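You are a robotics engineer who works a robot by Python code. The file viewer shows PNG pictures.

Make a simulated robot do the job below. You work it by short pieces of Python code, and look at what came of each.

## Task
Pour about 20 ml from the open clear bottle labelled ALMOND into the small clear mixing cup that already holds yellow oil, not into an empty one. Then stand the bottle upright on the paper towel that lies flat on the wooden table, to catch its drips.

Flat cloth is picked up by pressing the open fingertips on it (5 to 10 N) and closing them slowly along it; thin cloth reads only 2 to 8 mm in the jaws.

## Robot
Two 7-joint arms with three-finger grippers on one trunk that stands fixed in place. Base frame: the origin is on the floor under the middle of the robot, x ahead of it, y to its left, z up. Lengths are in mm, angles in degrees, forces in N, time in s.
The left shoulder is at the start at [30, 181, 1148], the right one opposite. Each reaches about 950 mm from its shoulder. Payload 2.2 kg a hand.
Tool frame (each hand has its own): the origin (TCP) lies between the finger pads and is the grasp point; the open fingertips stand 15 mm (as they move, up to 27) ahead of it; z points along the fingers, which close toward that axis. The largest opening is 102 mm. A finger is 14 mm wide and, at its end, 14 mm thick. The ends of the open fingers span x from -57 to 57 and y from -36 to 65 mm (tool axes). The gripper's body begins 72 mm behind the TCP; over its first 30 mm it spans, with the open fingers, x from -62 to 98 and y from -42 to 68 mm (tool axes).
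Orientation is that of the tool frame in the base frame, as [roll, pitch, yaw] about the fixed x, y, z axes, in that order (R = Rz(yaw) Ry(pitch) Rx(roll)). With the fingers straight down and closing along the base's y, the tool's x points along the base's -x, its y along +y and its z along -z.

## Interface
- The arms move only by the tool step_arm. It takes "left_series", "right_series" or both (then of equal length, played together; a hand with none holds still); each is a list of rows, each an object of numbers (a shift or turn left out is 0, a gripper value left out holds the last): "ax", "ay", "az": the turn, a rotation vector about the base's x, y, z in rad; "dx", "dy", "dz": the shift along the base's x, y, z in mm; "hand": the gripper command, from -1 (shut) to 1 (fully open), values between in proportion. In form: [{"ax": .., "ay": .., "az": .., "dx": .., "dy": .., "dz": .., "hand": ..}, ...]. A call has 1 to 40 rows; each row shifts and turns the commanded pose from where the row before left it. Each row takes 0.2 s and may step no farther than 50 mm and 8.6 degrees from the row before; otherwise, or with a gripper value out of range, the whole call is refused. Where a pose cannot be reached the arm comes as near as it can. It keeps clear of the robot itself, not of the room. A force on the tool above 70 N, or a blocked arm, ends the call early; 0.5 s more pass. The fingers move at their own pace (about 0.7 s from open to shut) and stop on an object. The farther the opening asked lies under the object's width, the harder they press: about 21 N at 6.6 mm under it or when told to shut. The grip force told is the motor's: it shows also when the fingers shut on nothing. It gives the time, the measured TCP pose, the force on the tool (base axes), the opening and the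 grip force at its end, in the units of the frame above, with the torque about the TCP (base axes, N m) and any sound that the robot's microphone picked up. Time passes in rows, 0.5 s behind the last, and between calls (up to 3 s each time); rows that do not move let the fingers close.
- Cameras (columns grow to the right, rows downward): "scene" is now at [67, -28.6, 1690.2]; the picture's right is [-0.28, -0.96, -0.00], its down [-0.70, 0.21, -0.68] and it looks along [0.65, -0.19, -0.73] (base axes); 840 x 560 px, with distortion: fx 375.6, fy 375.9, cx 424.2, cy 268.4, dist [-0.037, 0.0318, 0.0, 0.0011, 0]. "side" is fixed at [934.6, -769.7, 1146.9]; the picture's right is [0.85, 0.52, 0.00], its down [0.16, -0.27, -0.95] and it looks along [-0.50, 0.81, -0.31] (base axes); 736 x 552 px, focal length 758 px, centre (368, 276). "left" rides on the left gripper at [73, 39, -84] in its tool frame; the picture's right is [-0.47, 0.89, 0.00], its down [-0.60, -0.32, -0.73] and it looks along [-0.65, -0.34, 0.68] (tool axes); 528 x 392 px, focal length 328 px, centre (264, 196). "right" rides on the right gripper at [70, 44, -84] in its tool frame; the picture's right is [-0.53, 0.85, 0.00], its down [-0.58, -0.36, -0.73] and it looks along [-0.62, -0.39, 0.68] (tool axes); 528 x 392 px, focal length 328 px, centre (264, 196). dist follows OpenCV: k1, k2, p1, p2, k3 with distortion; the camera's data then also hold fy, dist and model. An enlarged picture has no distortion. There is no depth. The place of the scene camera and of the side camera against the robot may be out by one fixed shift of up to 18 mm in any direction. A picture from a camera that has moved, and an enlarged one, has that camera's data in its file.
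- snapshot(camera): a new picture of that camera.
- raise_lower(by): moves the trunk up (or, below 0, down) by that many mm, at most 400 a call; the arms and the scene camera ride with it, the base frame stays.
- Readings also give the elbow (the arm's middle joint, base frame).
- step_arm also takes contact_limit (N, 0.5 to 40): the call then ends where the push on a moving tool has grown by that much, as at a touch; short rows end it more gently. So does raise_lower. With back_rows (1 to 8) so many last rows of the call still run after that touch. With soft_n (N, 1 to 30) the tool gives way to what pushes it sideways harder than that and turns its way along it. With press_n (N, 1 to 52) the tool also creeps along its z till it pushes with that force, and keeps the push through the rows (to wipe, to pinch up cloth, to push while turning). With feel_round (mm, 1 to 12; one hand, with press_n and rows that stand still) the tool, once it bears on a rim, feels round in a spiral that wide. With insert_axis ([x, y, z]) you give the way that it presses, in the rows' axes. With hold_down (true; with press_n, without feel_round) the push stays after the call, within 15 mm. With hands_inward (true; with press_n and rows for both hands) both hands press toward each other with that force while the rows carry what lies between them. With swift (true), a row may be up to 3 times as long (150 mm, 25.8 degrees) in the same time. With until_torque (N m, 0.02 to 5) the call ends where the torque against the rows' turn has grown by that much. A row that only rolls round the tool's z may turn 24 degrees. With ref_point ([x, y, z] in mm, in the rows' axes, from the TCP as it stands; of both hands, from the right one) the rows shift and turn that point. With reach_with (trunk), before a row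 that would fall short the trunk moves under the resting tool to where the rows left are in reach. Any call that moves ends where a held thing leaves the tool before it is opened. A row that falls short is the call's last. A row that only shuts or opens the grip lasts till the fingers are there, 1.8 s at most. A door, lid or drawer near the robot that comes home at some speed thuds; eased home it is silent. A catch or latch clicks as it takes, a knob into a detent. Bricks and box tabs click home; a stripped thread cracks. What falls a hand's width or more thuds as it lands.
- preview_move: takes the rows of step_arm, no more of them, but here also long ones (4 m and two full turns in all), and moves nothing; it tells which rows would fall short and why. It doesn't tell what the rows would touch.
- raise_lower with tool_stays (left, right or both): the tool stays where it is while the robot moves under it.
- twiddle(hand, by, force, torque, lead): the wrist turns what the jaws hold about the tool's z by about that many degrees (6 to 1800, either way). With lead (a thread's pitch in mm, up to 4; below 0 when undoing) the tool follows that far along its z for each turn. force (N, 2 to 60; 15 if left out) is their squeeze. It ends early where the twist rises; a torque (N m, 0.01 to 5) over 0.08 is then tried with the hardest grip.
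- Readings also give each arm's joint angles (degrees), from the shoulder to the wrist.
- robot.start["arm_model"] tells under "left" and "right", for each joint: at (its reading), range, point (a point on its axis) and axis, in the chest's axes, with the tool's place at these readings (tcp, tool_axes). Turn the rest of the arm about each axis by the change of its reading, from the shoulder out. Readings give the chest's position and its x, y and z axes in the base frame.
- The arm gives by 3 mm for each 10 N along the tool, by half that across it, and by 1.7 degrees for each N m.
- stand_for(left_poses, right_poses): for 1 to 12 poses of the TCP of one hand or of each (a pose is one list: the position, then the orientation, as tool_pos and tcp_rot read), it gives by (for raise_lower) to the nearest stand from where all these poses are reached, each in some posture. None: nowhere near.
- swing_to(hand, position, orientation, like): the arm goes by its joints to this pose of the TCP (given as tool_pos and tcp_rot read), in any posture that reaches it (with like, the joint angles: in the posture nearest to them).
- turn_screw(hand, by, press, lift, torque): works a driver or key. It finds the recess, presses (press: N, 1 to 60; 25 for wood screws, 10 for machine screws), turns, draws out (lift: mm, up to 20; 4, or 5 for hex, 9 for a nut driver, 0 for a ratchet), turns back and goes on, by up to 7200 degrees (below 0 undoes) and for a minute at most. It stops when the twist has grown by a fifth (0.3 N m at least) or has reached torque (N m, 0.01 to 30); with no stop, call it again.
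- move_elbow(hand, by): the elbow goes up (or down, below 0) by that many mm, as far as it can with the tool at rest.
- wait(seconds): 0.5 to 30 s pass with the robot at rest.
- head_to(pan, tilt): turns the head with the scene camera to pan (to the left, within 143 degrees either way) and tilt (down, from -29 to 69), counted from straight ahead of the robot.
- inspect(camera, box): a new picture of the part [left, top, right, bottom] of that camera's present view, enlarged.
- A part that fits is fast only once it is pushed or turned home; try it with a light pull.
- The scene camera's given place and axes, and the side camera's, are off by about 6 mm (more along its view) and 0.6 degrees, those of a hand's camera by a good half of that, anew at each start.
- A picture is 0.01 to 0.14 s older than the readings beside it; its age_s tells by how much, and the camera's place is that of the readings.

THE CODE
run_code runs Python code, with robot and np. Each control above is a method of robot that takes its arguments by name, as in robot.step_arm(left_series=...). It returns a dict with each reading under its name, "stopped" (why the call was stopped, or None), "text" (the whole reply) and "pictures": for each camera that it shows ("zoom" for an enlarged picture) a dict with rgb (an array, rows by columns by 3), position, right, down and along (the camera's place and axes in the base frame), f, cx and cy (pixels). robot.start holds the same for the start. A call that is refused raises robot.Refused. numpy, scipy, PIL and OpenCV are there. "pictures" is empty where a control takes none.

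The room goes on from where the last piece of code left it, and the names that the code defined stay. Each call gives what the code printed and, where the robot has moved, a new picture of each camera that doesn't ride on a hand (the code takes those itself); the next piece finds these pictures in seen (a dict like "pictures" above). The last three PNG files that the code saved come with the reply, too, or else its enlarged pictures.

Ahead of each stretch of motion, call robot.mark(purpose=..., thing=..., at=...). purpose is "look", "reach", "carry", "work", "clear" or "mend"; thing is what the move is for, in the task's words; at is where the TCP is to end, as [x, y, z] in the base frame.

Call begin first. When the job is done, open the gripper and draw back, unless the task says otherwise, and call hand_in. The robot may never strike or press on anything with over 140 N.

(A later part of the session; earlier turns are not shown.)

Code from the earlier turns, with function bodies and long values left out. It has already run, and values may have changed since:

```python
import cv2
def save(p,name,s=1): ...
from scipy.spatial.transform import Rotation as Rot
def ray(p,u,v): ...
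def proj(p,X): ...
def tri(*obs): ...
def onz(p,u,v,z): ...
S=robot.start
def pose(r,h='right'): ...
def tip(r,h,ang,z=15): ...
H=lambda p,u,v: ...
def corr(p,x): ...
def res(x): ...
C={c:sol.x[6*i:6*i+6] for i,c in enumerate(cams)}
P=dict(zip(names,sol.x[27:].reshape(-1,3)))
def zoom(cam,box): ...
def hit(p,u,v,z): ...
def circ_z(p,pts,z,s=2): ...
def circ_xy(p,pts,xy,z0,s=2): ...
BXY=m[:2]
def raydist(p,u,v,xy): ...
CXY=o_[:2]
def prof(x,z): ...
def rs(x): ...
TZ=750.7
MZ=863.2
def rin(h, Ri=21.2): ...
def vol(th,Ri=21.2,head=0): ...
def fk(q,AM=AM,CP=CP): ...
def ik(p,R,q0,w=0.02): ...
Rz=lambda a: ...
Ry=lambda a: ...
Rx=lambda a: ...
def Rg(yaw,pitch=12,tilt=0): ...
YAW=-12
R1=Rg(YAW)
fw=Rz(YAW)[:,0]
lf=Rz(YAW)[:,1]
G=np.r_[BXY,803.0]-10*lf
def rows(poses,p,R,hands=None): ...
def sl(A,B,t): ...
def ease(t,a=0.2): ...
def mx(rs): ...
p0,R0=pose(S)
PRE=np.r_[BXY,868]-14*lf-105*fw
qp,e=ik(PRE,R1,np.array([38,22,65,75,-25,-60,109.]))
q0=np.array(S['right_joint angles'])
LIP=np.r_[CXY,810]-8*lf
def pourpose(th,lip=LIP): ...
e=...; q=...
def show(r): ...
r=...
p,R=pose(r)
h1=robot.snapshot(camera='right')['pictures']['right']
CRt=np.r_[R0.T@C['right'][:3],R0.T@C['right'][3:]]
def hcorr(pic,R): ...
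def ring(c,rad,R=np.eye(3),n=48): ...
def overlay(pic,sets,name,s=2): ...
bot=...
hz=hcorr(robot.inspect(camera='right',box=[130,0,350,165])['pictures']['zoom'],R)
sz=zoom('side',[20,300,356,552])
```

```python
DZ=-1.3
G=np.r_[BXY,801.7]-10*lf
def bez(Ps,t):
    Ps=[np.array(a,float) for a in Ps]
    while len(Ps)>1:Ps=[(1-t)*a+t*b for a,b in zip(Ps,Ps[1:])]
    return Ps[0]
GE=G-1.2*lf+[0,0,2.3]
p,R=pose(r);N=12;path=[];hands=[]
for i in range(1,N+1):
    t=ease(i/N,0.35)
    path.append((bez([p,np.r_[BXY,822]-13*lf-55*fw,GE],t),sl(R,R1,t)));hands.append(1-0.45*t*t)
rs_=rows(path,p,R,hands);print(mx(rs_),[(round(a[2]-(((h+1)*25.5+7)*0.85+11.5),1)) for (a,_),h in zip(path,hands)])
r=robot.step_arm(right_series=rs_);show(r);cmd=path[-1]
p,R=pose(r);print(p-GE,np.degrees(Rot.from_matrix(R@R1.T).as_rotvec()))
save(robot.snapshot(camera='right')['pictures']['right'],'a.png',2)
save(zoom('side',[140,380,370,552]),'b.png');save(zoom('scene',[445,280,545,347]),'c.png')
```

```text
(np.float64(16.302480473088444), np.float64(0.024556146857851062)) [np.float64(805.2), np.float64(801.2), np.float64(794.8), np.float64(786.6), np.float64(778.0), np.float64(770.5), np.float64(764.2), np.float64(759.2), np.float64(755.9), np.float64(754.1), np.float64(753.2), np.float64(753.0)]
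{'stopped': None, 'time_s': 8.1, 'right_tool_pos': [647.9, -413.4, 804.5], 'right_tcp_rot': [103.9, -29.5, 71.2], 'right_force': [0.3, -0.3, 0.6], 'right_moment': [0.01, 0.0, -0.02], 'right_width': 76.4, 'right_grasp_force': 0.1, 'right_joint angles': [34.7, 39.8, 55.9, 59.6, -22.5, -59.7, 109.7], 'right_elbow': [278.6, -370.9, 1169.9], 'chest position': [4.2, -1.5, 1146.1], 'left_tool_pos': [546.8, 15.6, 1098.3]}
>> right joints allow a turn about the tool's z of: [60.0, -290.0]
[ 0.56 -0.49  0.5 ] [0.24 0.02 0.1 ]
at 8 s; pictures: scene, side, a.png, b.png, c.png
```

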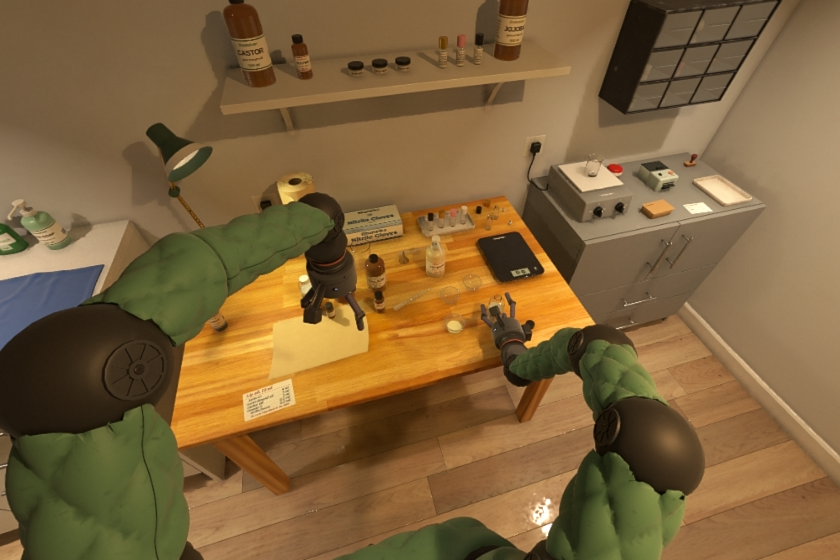

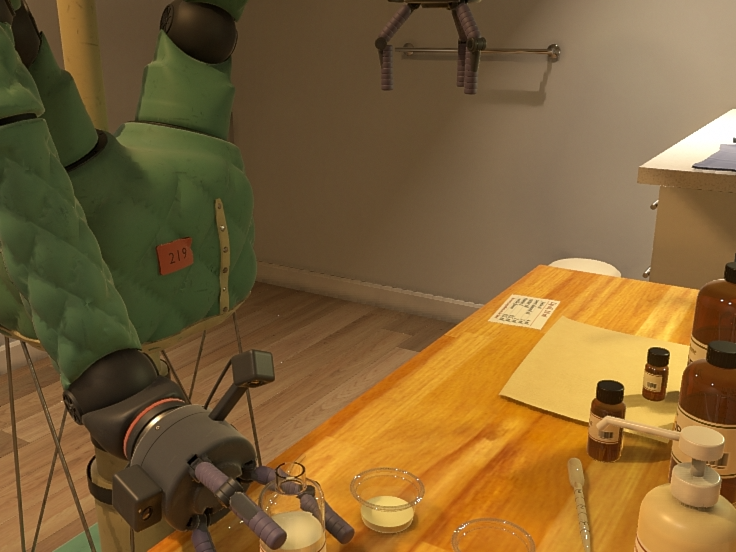

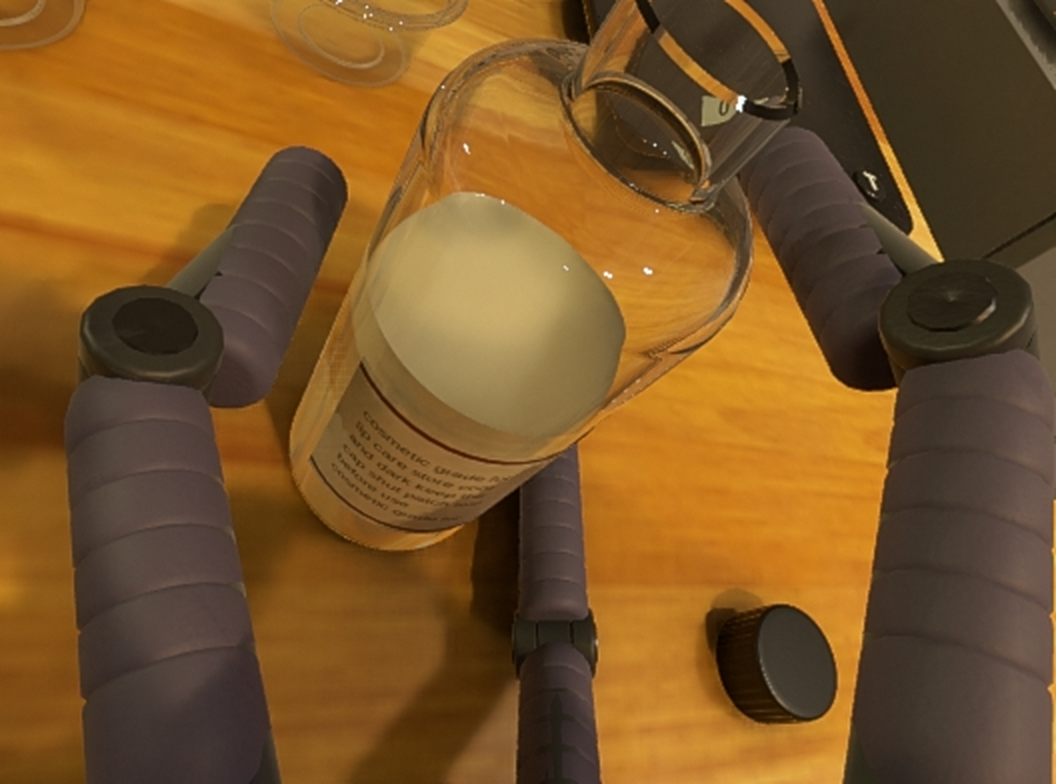

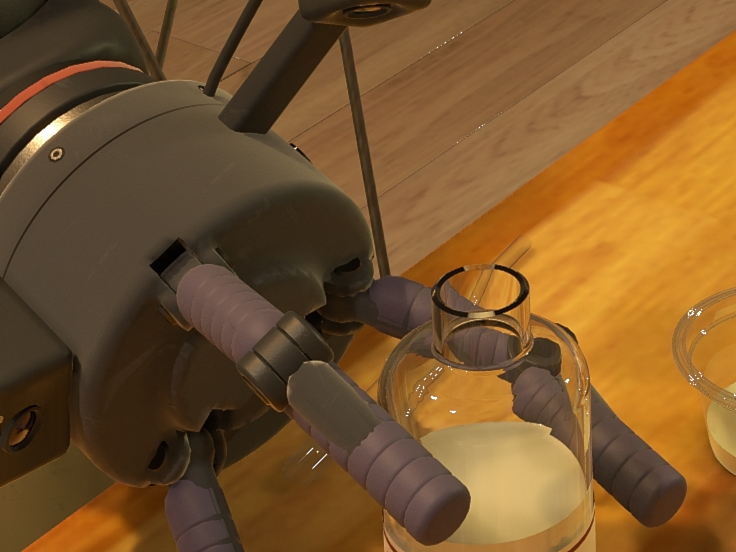

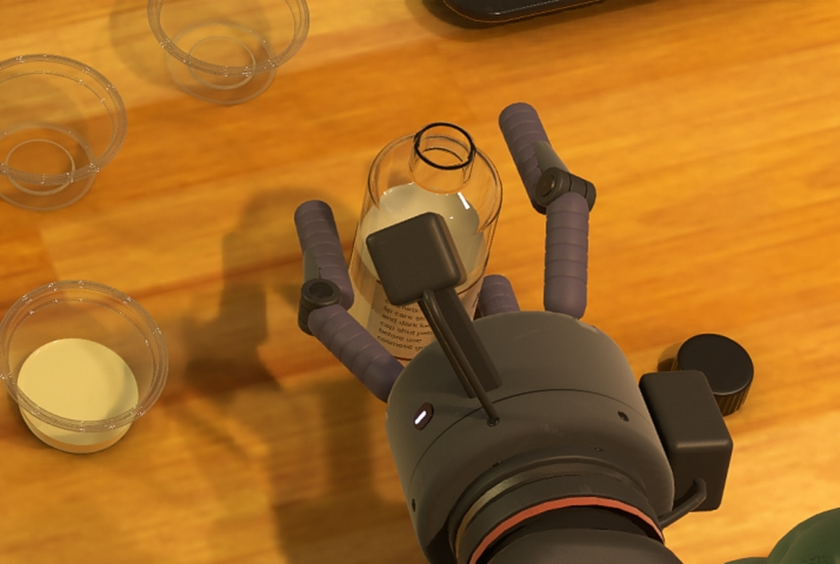

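```python
G2=G+0.7*lf+[0,0,-0.3]
path=[(cmd[0]+(G2-cmd[0])*t,R1) for t in(0.3,0.7,1,1,1,1,1)]
r=robot.step_arm(right_series=rows(path,*cmd,[0.47,0.40,0.33,0.26,0.18,0.05,0.05]));show(r);cmd=path[-1]
pg,RG=pose(r)
hg=robot.snapshot(camera='right')['pictures']['right'];save(hg,'a.png',2)
b2=zoom('side',[230,458,354,551]);overlay(b2,bot,'b.png');save(zoom('scene',[445,280,545,347]),'c.png')
```

```text
{'stopped': None, 'time_s': 10.1, 'right_tool_pos': [648.0, -411.6, 801.3], 'right_tcp_rot': [103.8, -29.3, 71.2], 'right_force': [-0.6, 1.4, 0.6], 'right_moment': [0.07, -0.02, -0.01], 'right_width': 61.7, 'right_grasp_force': 20.3, 'right_joint angles': [34.6, 40.4, 55.9, 59.1, -22.4, -59.9, 109.4], 'right_elbow': [279.3, -373.0, 1168.4], 'chest position': [4.1, -1.4, 1146.1], 'left_tool_pos': [546.8, 15.8, 1098.3]}
>> right joints allow a turn about the tool's z of: [60.0, -290.0]
at 10 s; pictures: scene, side, a.png, b.png, c.png
```

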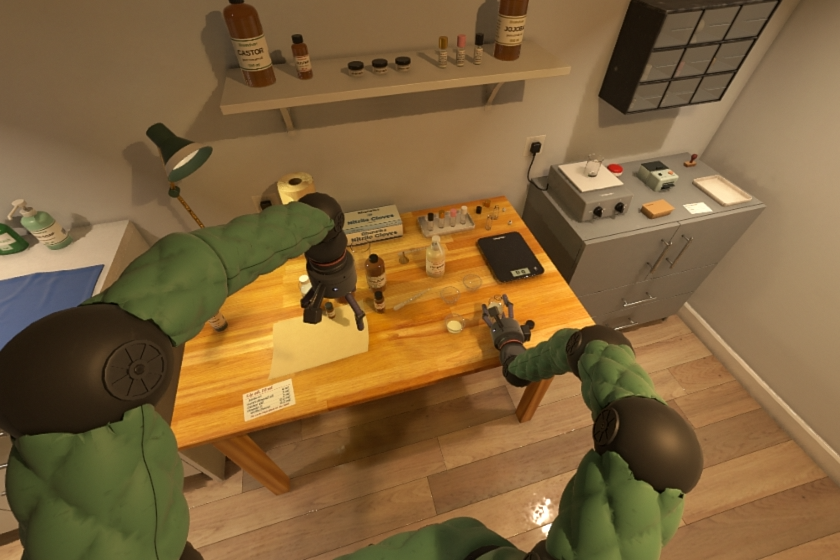

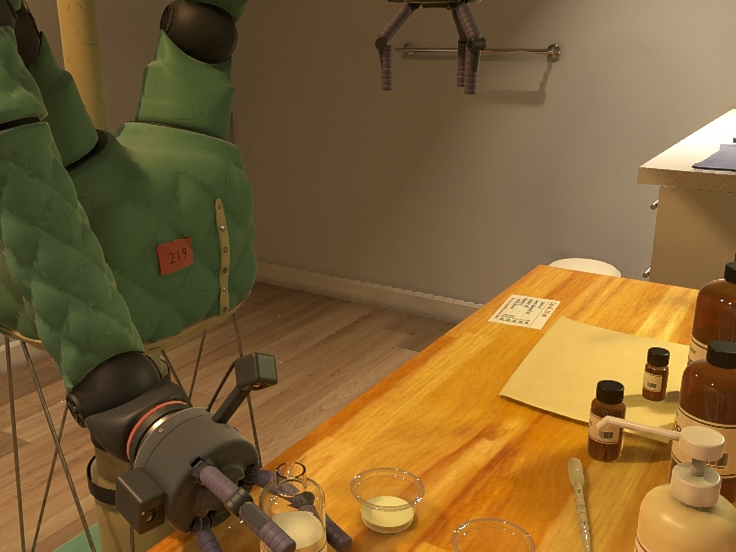

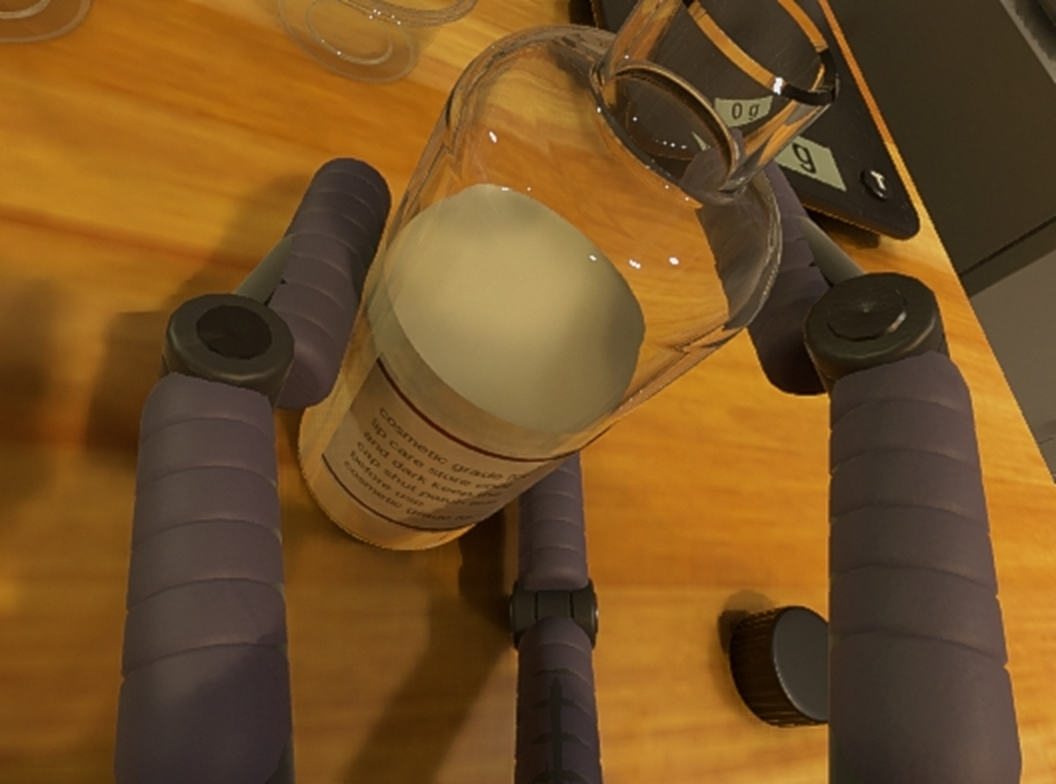

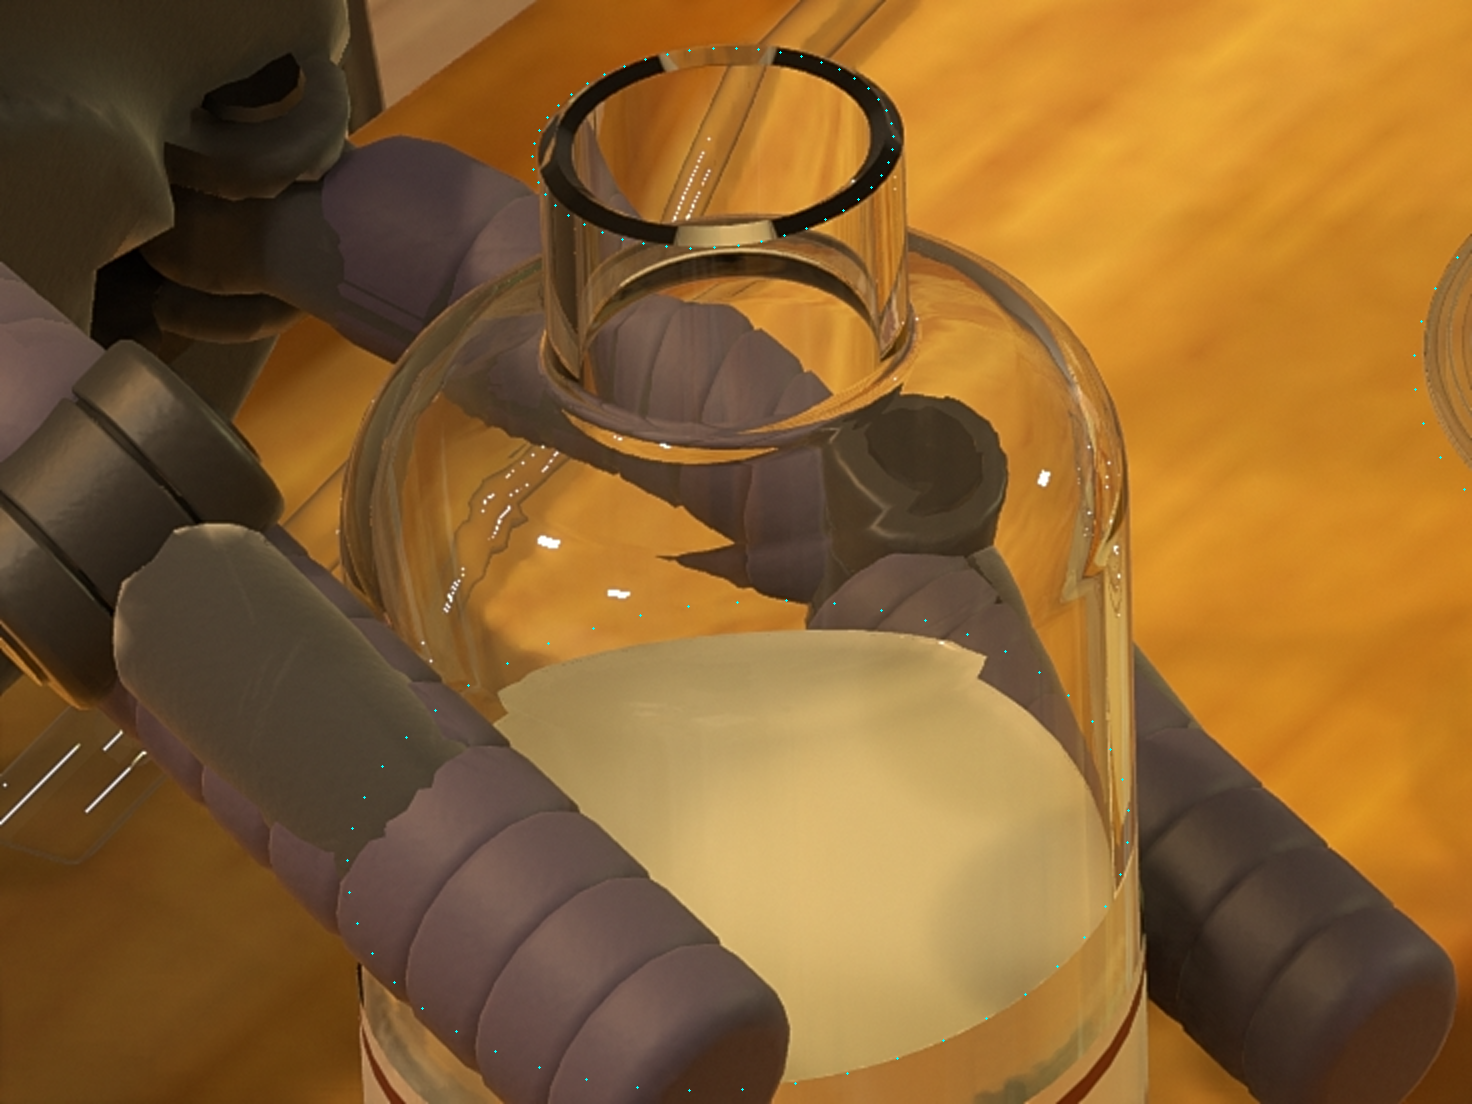

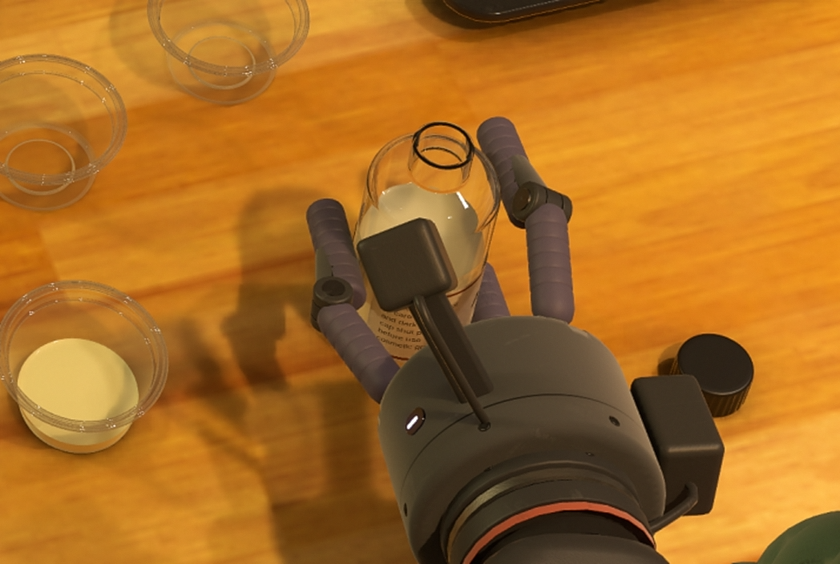

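```python
TZ=749.6
Mt=RG.T@(np.array([650.0,-401.5,MZ+DZ])-pg);At=RG.T@np.array([0,0,1.]);Lt=RG.T@lf;Ft=RG.T@fw
Bt=np.stack([Ft,Lt,At],1)
LIPt=Mt+9.5*Lt
def cloud(op=62,withb=True):
    D={}
    if withb:D['bottle']=np.vstack([ring(Mt-h*At,10.3 if h<13.7 else 10.9+12*np.sqrt(1-np.clip((24.1-h)/10.4,0,1)**2),Bt,24) for h in np.arange(0,112.1,2)])
    rho=op/2+7;f=[]
    for a in(90,210,330):
        u=np.array([np.cos(np.radians(a)),np.sin(np.radians(a)),0])
        f+=[ring(rho*u+[0,0,z],7.5,n=12) for z in np.arange(-25,26,5)]+[ring((rho+8)*u+[0,0,z],10,n=12) for z in(-20,-28,-36)]
    D['fingers']=np.vstack(f)
    D['body']=np.vstack([ring(np.array([0,0,z]),46,n=36) for z in np.arange(-72,-260,-8)])
    u=np.array([np.cos(np.radians(32)),np.sin(np.radians(32)),0])
    D['cam']=np.vstack([ring(89*u+[0,0,z],24,n=16) for z in(-72,-85,-100,-112)])
    u=np.array([np.cos(np.radians(150)),np.sin(np.radians(150)),0])
    D['box']=np.vstack([ring(52*u+[0,0,z],20,n=16) for z in(-80,-100,-120)])
    return D
obst={'cup':(CXY,32.5,781),'cup2':(P['cup2'][:2],32.5,782),'cup3':(P['cup3'][:2],32.5,782),'cap':(P['cap'][:2],15,766),'vitE':(P['vitE'][:2],17,826),'van':(P['van'][:2],13,808),'castor':(P['castor'][:2],31,892),'pump':(P['pump'][:2],55,910),'jojoba':(np.array([878,25]),40,930)}
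def clear(poses,**k):
    D=cloud(**k);out={}
    for i,(a,B) in enumerate(poses):
        for n,X in D.items():
            W=a+X@B.T;c={'table':W[:,2].min()-TZ}
            for o,(xy,rad,top) in obst.items():
                c[o]=np.hypot(np.maximum(np.linalg.norm(W[:,:2]-xy,axis=1)-rad,0),np.maximum(W[:,2]-top,0)).min()
            for o,v in c.items():
                if v<out.get((n,o),(35,))[0]:out[(n,o)]=(round(float(v),1),i)
    return out
def Rt(th): return Rz(YAW)@Rx(-th)@Rz(-YAW)@RG
def pourpose(th,z,back=7):
    B=Rt(th);return np.r_[CXY,z]-back*lf-B@LIPt,B
for th,z in((68,815),(72,809),(76,804),(80,802),(84,801)):print(th,z,pourpose(th,z)[0],clear([pourpose(th,z)]))
E=pourpose(68,815);N=22;path=[]
for i in range(1,N+1):
    t=ease(i/N,0.25);th=68*ease((i/N-0.12)/0.88,0.3)
    path.append((bez([cmd[0],cmd[0]+[0,0,38],E[0]+[0,0,14]-22*lf,E[0]],t),Rt(th)))
print(clear(path[3:]));rs_=rows(path,*cmd);print(mx(rs_));print(robot.preview_move(right_series=rs_)['text'])
```

```text
68 815 [ 640.8  -348.89  810.65] {('bottle', 'table'): (11.0, 0), ('bottle', 'cup'): (8.6, 0), ('fingers', 'table'): (10.1, 0), ('fingers', 'cup'): (11.0, 0), ('body', 'table'): (20.9, 0), ('cam', 'table'): (33.0, 0), ('cam', 'cup'): (28.7, 0)}
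72 809 [ 640.77 -349.04  809.1 ] {('bottle', 'table'): (12.0, 0), ('bottle', 'cup'): (5.4, 0), ('fingers', 'table'): (7.3, 0), ('fingers', 'cup'): (14.0, 0), ('body', 'table'): (18.3, 0), ('cam', 'table'): (24.3, 0), ('cam', 'cup'): (27.4, 0)}
76 804 [ 640.8  -348.88  808.55] {('bottle', 'table'): (14.3, 0), ('bottle', 'cup'): (2.8, 0), ('fingers', 'table'): (5.6, 0), ('fingers', 'cup'): (16.6, 0), ('body', 'table'): (16.8, 0), ('body', 'cup'): (34.1, 0), ('cam', 'table'): (16.7, 0), ('cam', 'cup'): (26.8, 0)}
80 802 [ 640.9  -348.42  810.97] {('bottle', 'table'): (19.8, 0), ('bottle', 'cup'): (2.9, 0), ('fingers', 'table'): (7.0, 0), ('fingers', 'cup'): (18.9, 0), ('body', 'table'): (18.1, 0), ('body', 'cup'): (33.9, 0), ('cam', 'table'): (12.4, 0), ('cam', 'cup'): (26.6, 0)}
84 801 [ 641.07 -347.65  814.35] {('bottle', 'table'): (26.4, 0), ('bottle', 'cup'): (3.9, 0), ('fingers', 'table'): (9.5, 0), ('fingers', 'cup'): (21.0, 0), ('body', 'table'): (20.5, 0), ('body', 'cup'): (34.0, 0), ('cam', 'table'): (9.2, 0), ('cam', 'cup'): (26.3, 0)}
{('bottle', 'table'): (8.8, 0), ('fingers', 'table'): (10.1, 18), ('body', 'table'): (20.9, 18), ('fingers', 'cup'): (11.0, 18), ('bottle', 'cup'): (8.6, 18), ('cam', 'cup'): (28.7, 18), ('cam', 'table'): (33.0, 18)}
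(np.float64(5.362945612565454), np.float64(5.017709563164118))
every row is in reach
at 10 s; pictures: scene, side
```

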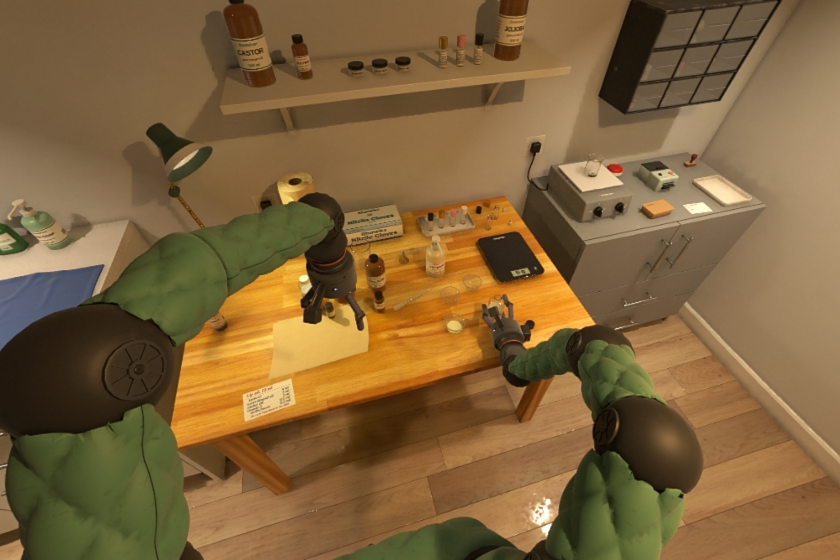

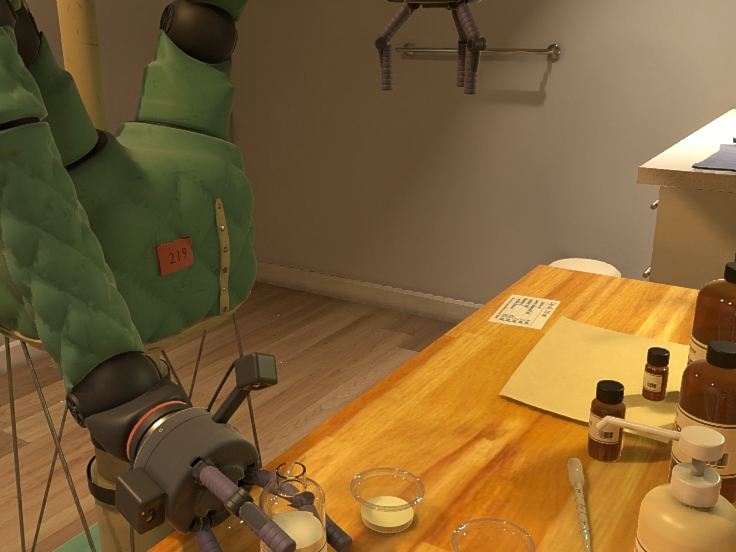

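```python
def lipz(th): return float(np.interp(th,[60,68,72,76,80,84,90],[831,817,812,808.5,806.5,805.5,805]))
E=pourpose(68,lipz(68));N=20;path=[]
for i in range(1,N+1):
    t=ease(i/N,0.25);th=68*ease((i/N-0.12)/0.88,0.35)
    path.append((bez([cmd[0],cmd[0]+[0,0,38],E[0]+[0,0,14]-22*lf,E[0]],t),Rt(th)))
robot.mark(purpose='carry',thing='ALMOND bottle to the mixing cup with yellow oil',at=[float(v) for v in E[0]])
r=robot.step_arm(right_series=rows(path,*cmd));show(r);cmd=path[-1]
def state(r):
    p,R=pose(r);print('err',p-cmd[0],'tilt',np.degrees(np.arccos((R@At)[2])).round(2),'lip',p+R@LIPt);return p,R
p,R=state(r)
def botsets(p,R): return [p+ring(Mt-h*At,rad,Bt)@R.T-[0,0,DZ] for h,rad in((0,10.3),(24,22.9),(111,22.9))]
h2=robot.snapshot(camera='right')['pictures']['right'];save(h2,'a.png',2)
SB=[290,420,466,552]
overlay(zoom('side',SB),botsets(p,R),'b.png');overlay(zoom('scene',[420,290,510,350]),botsets(p,R)+[ring(np.r_[CXY,758.9],22)],'c.png',1)
```

```text
{'stopped': None, 'time_s': 14.5, 'right_tool_pos': [642.5, -348.7, 813.1], 'right_tcp_rot': [96.1, 38.2, 70.9], 'right_force': [0.3, 0.7, -0.6], 'right_moment': [0.0, -0.02, 0.01], 'right_width': 61.2, 'right_grasp_force': 19.5, 'right_joint angles': [24.4, 41.6, 65.3, 54.5, -1.4, -74.7, 33.7], 'right_elbow': [297.1, -314.2, 1153.7], 'chest position': [4.3, -1.2, 1146.5], 'left_tool_pos': [546.8, 15.6, 1098.2]}
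>> right joints allow a turn about the tool's z of: [130.0, -200.0]
err [1.7  0.19 0.45] tilt 67.88 lip [ 655.33 -286.41  817.58]
at 15 s; pictures: scene, side, a.png, b.png, c.png
```

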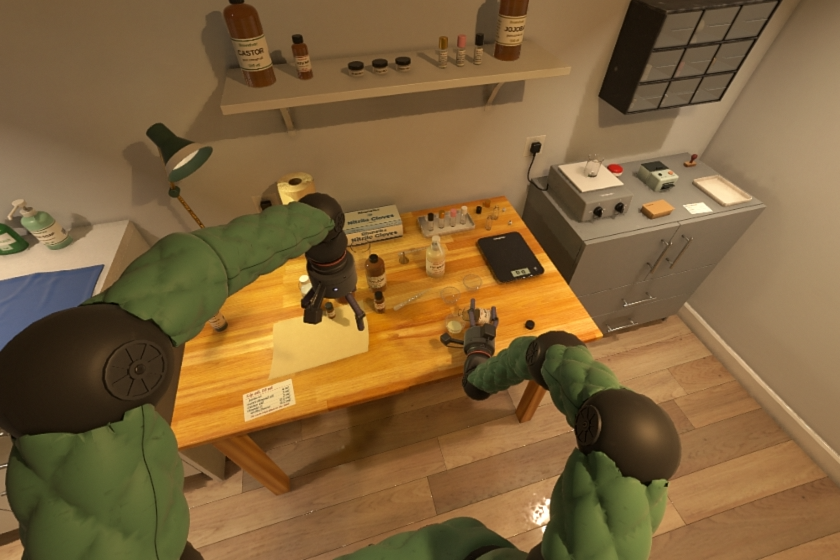

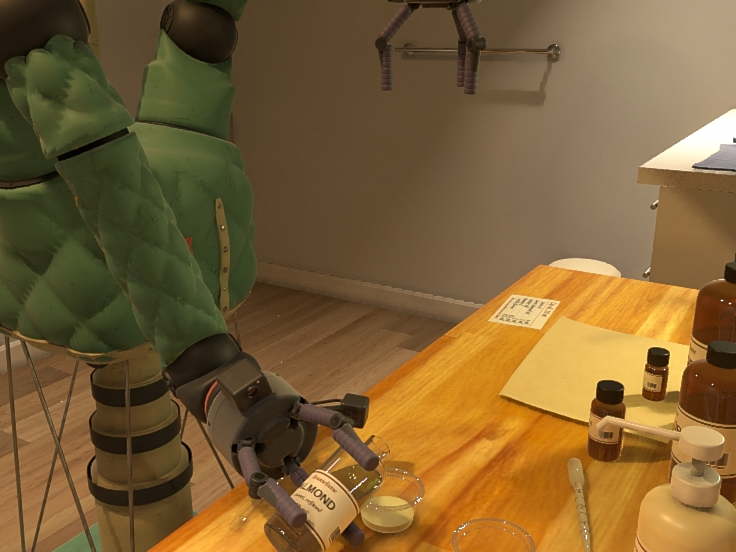

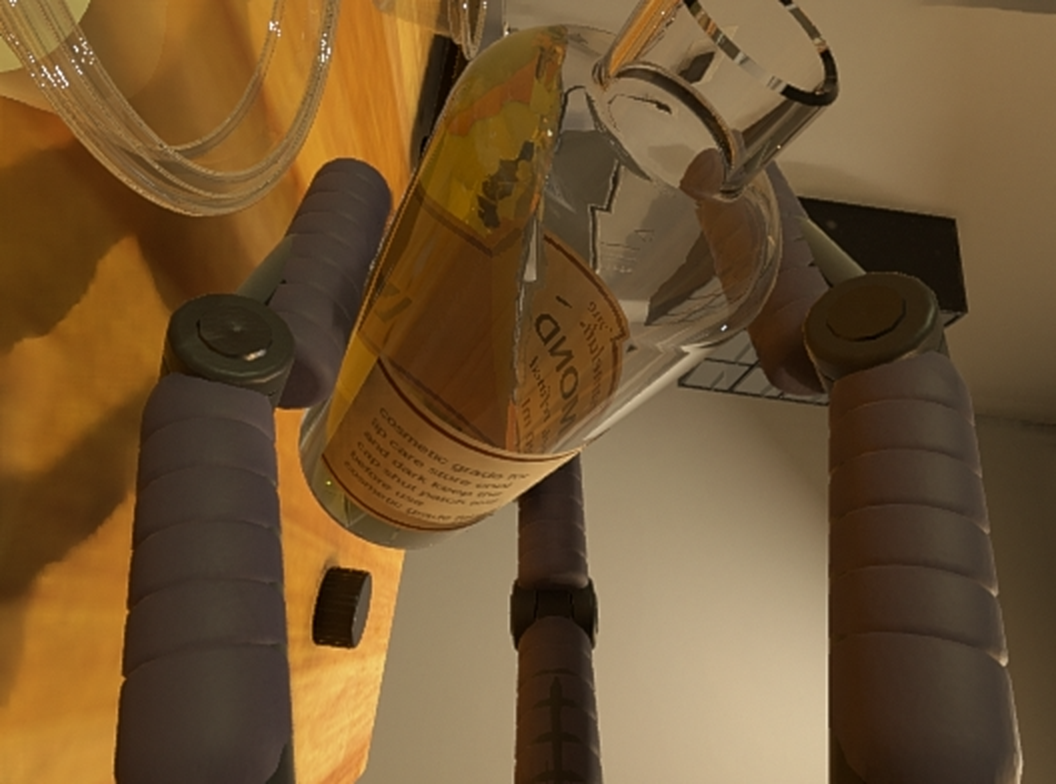

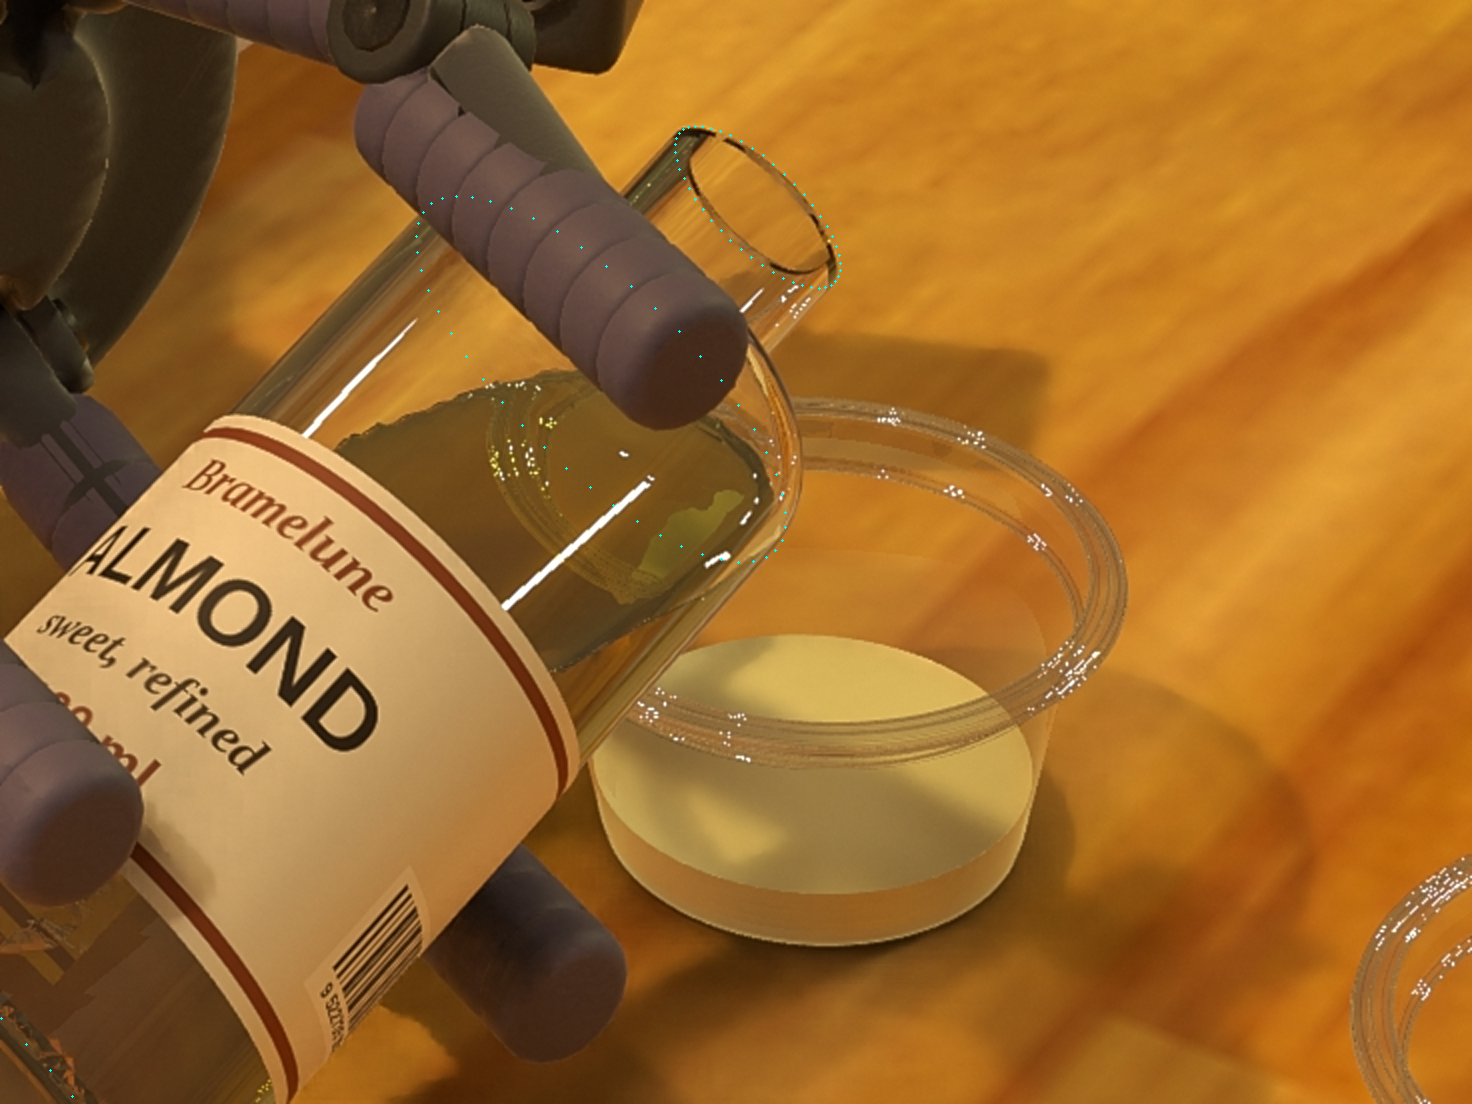

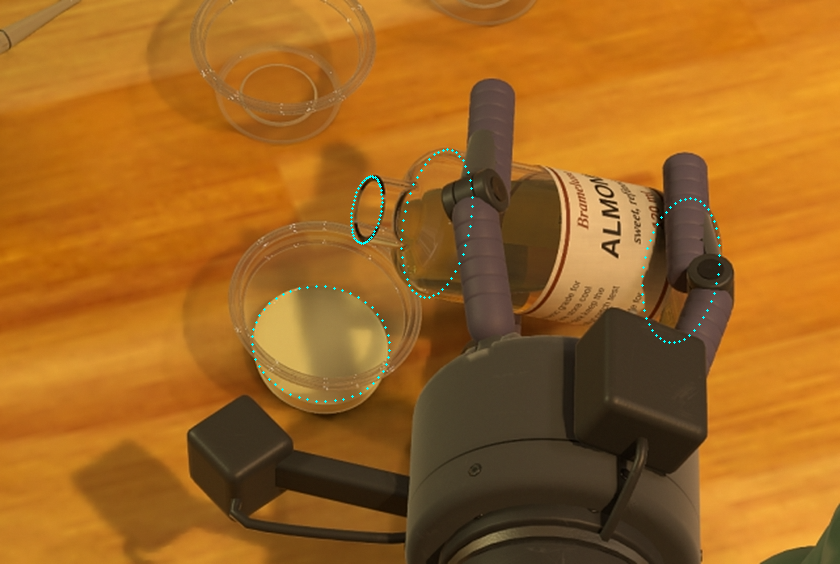

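```python
def rc(z): return 22.2+(z-758.9)*0.205
def ml(z,z0=758.9): a,b=rc(z0),rc(z);return np.pi*(z-z0)*(a*a+a*b+b*b)/3000
from scipy.optimize import brentq
def zml(v): return brentq(lambda z:ml(z)-v,750,790)
def cupview(name,box=[326,440,450,533]):
    c=zoom('side',box)
    im=cv2.resize(c['rgb'],None,fx=2,fy=2,interpolation=cv2.INTER_CUBIC)
    a0=np.arctan2(*(c['position'][:2]-CXY)[::-1])
    for v in range(0,31,5):
        z=zml(v)
        for da in(0,np.pi-0.5):
            a=a0+da+np.linspace(-0.1,0.1,7);X=np.stack([CXY[0]+rc(z)*np.cos(a),CXY[1]+rc(z)*np.sin(a),z+0*a],1);U=proj(c,X)*2-0.5
            cv2.polylines(im,[U.round().astype(np.int32)],False,(0,255,255),1)
            k=U[:,0].argmax();cv2.putText(im,str(v),(int(U[k,0])+4,int(U[k,1])+5),cv2.FONT_HERSHEY_SIMPLEX,0.5,(0,255,255),1)
    save(im,name);return c
TH=68
def tilt(to,N,hold=0):
    global cmd,TH
    path=[pourpose(t,lipz(t)) for t in[TH+(to-TH)*ease(i/N,0.3) for i in range(1,N+1)]+[to]*hold]
    r=robot.step_arm(right_series=rows(path,*cmd));cmd=path[-1];TH=to;print(r['stopped'],r['time_s'],r['right_force']);state(r);return r
cA=cupview('a.png')
robot.mark(purpose='work',thing='pour about 20 ml from the ALMOND bottle into the mixing cup with yellow oil',at=[float(v) for v in pourpose(82,lipz(82))[0]])
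r=tilt(78.5,8,2)
cB=cupview('b.png');save(robot.snapshot(camera='right')['pictures']['right'],'c.png',2)
```

```text
None 17.0 [-0.3, -0.6, -1.6]
err [ 0.64 -0.78 -0.37] tilt 78.39 lip [ 654.23 -287.35  807.  ]
at 17 s; pictures: scene, side, a.png, b.png, c.png
```

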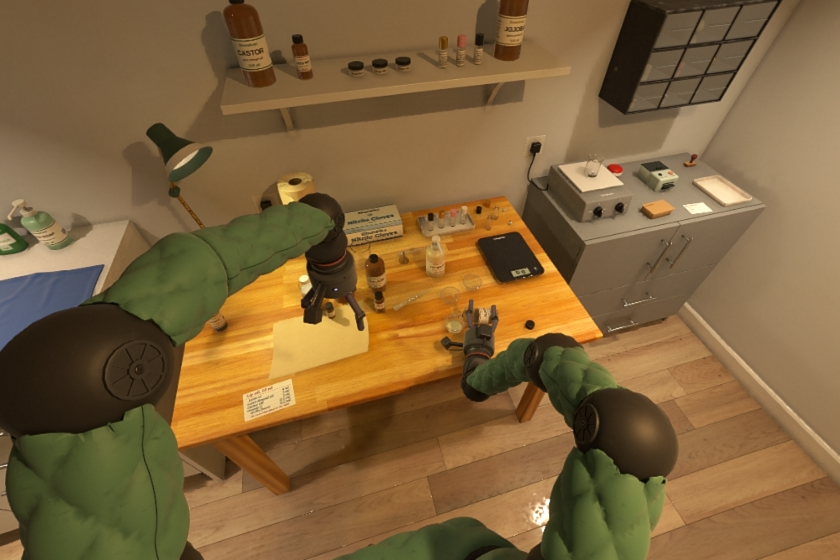

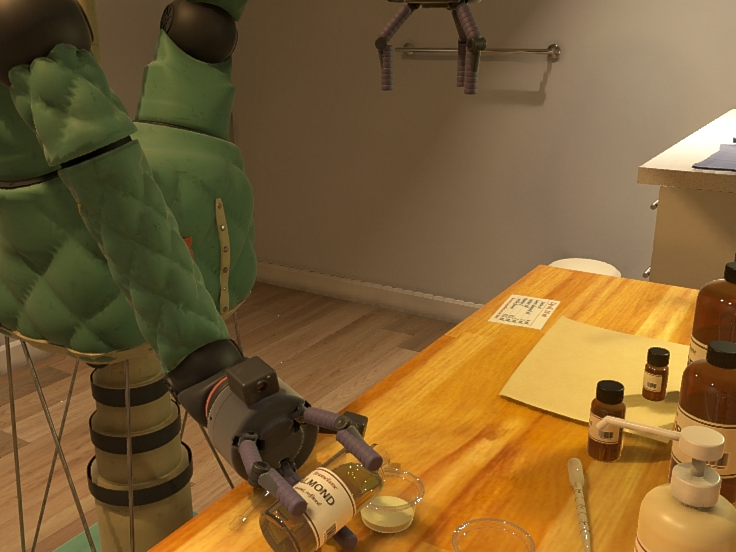

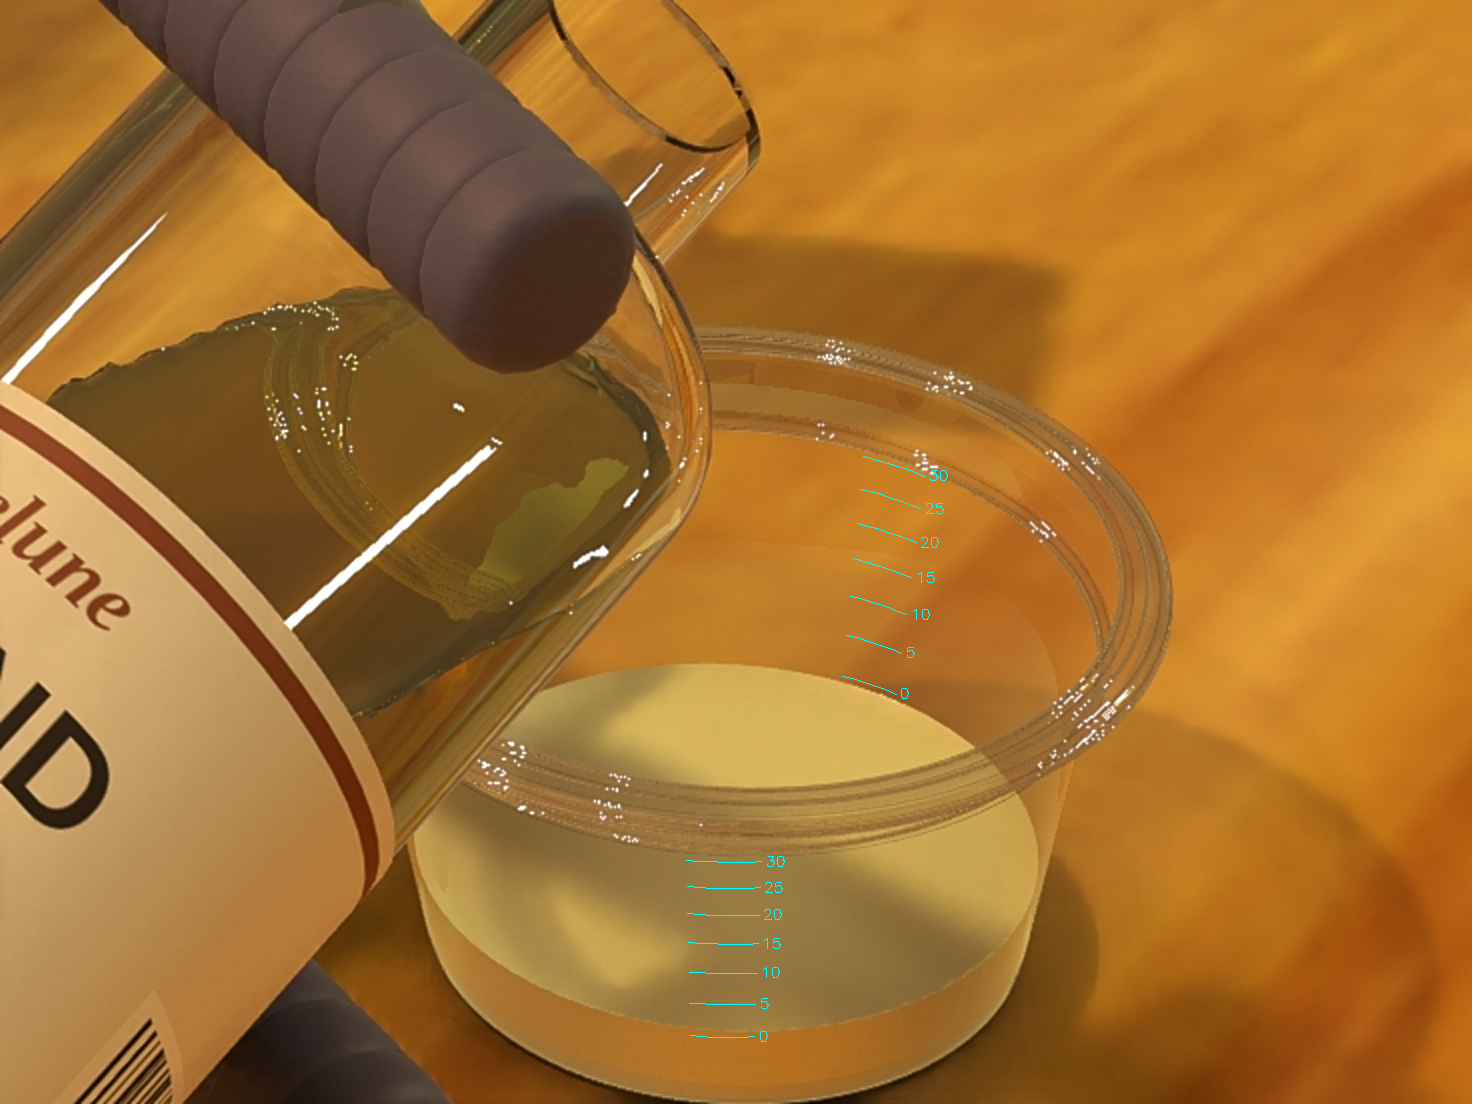

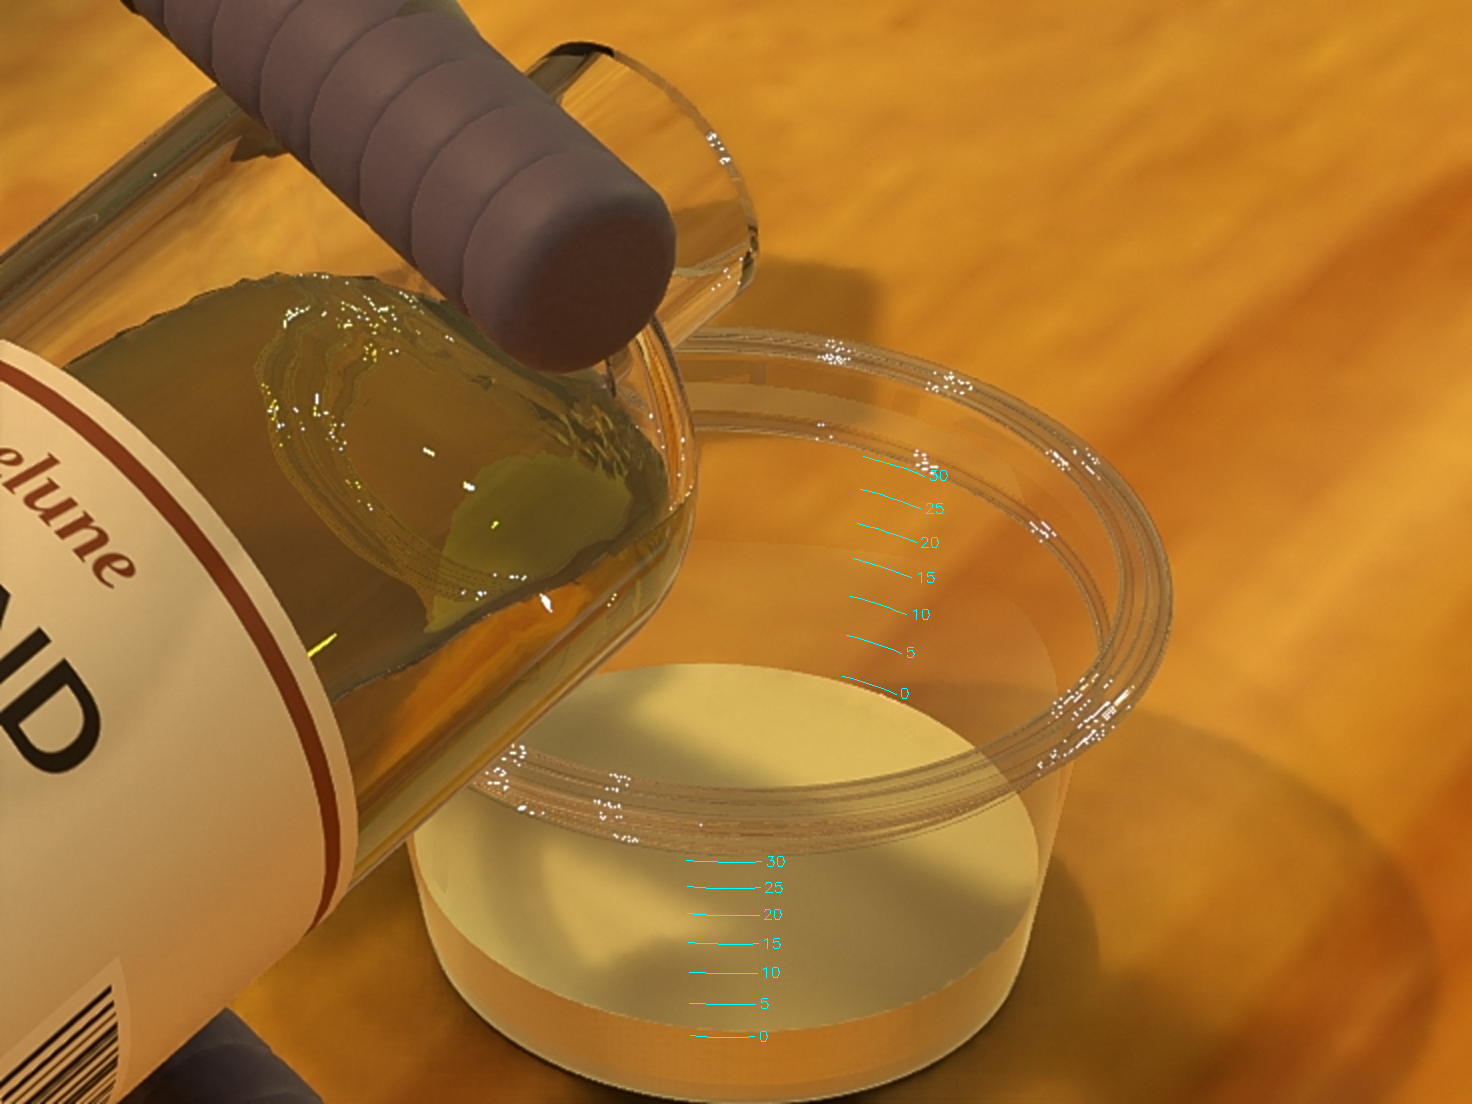

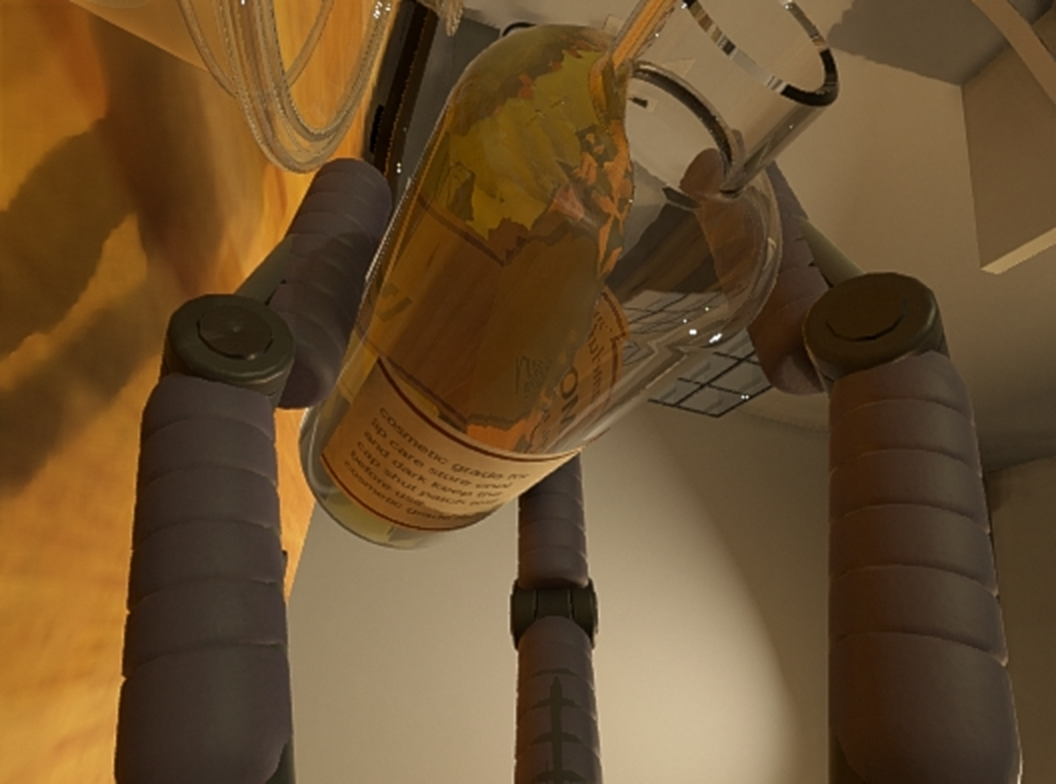

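```python
r=tilt(82,5,4)
cB=cupview('b.png');save(robot.snapshot(camera='right')['pictures']['right'],'c.png',2)
```

```text
None 19.1 [0.5, 0.2, -2.5]
err [ 1.42 -1.23 -0.17] tilt 81.92 lip [ 655.06 -287.81  805.92]
at 20 s; pictures: scene, side, b.png, c.png
```

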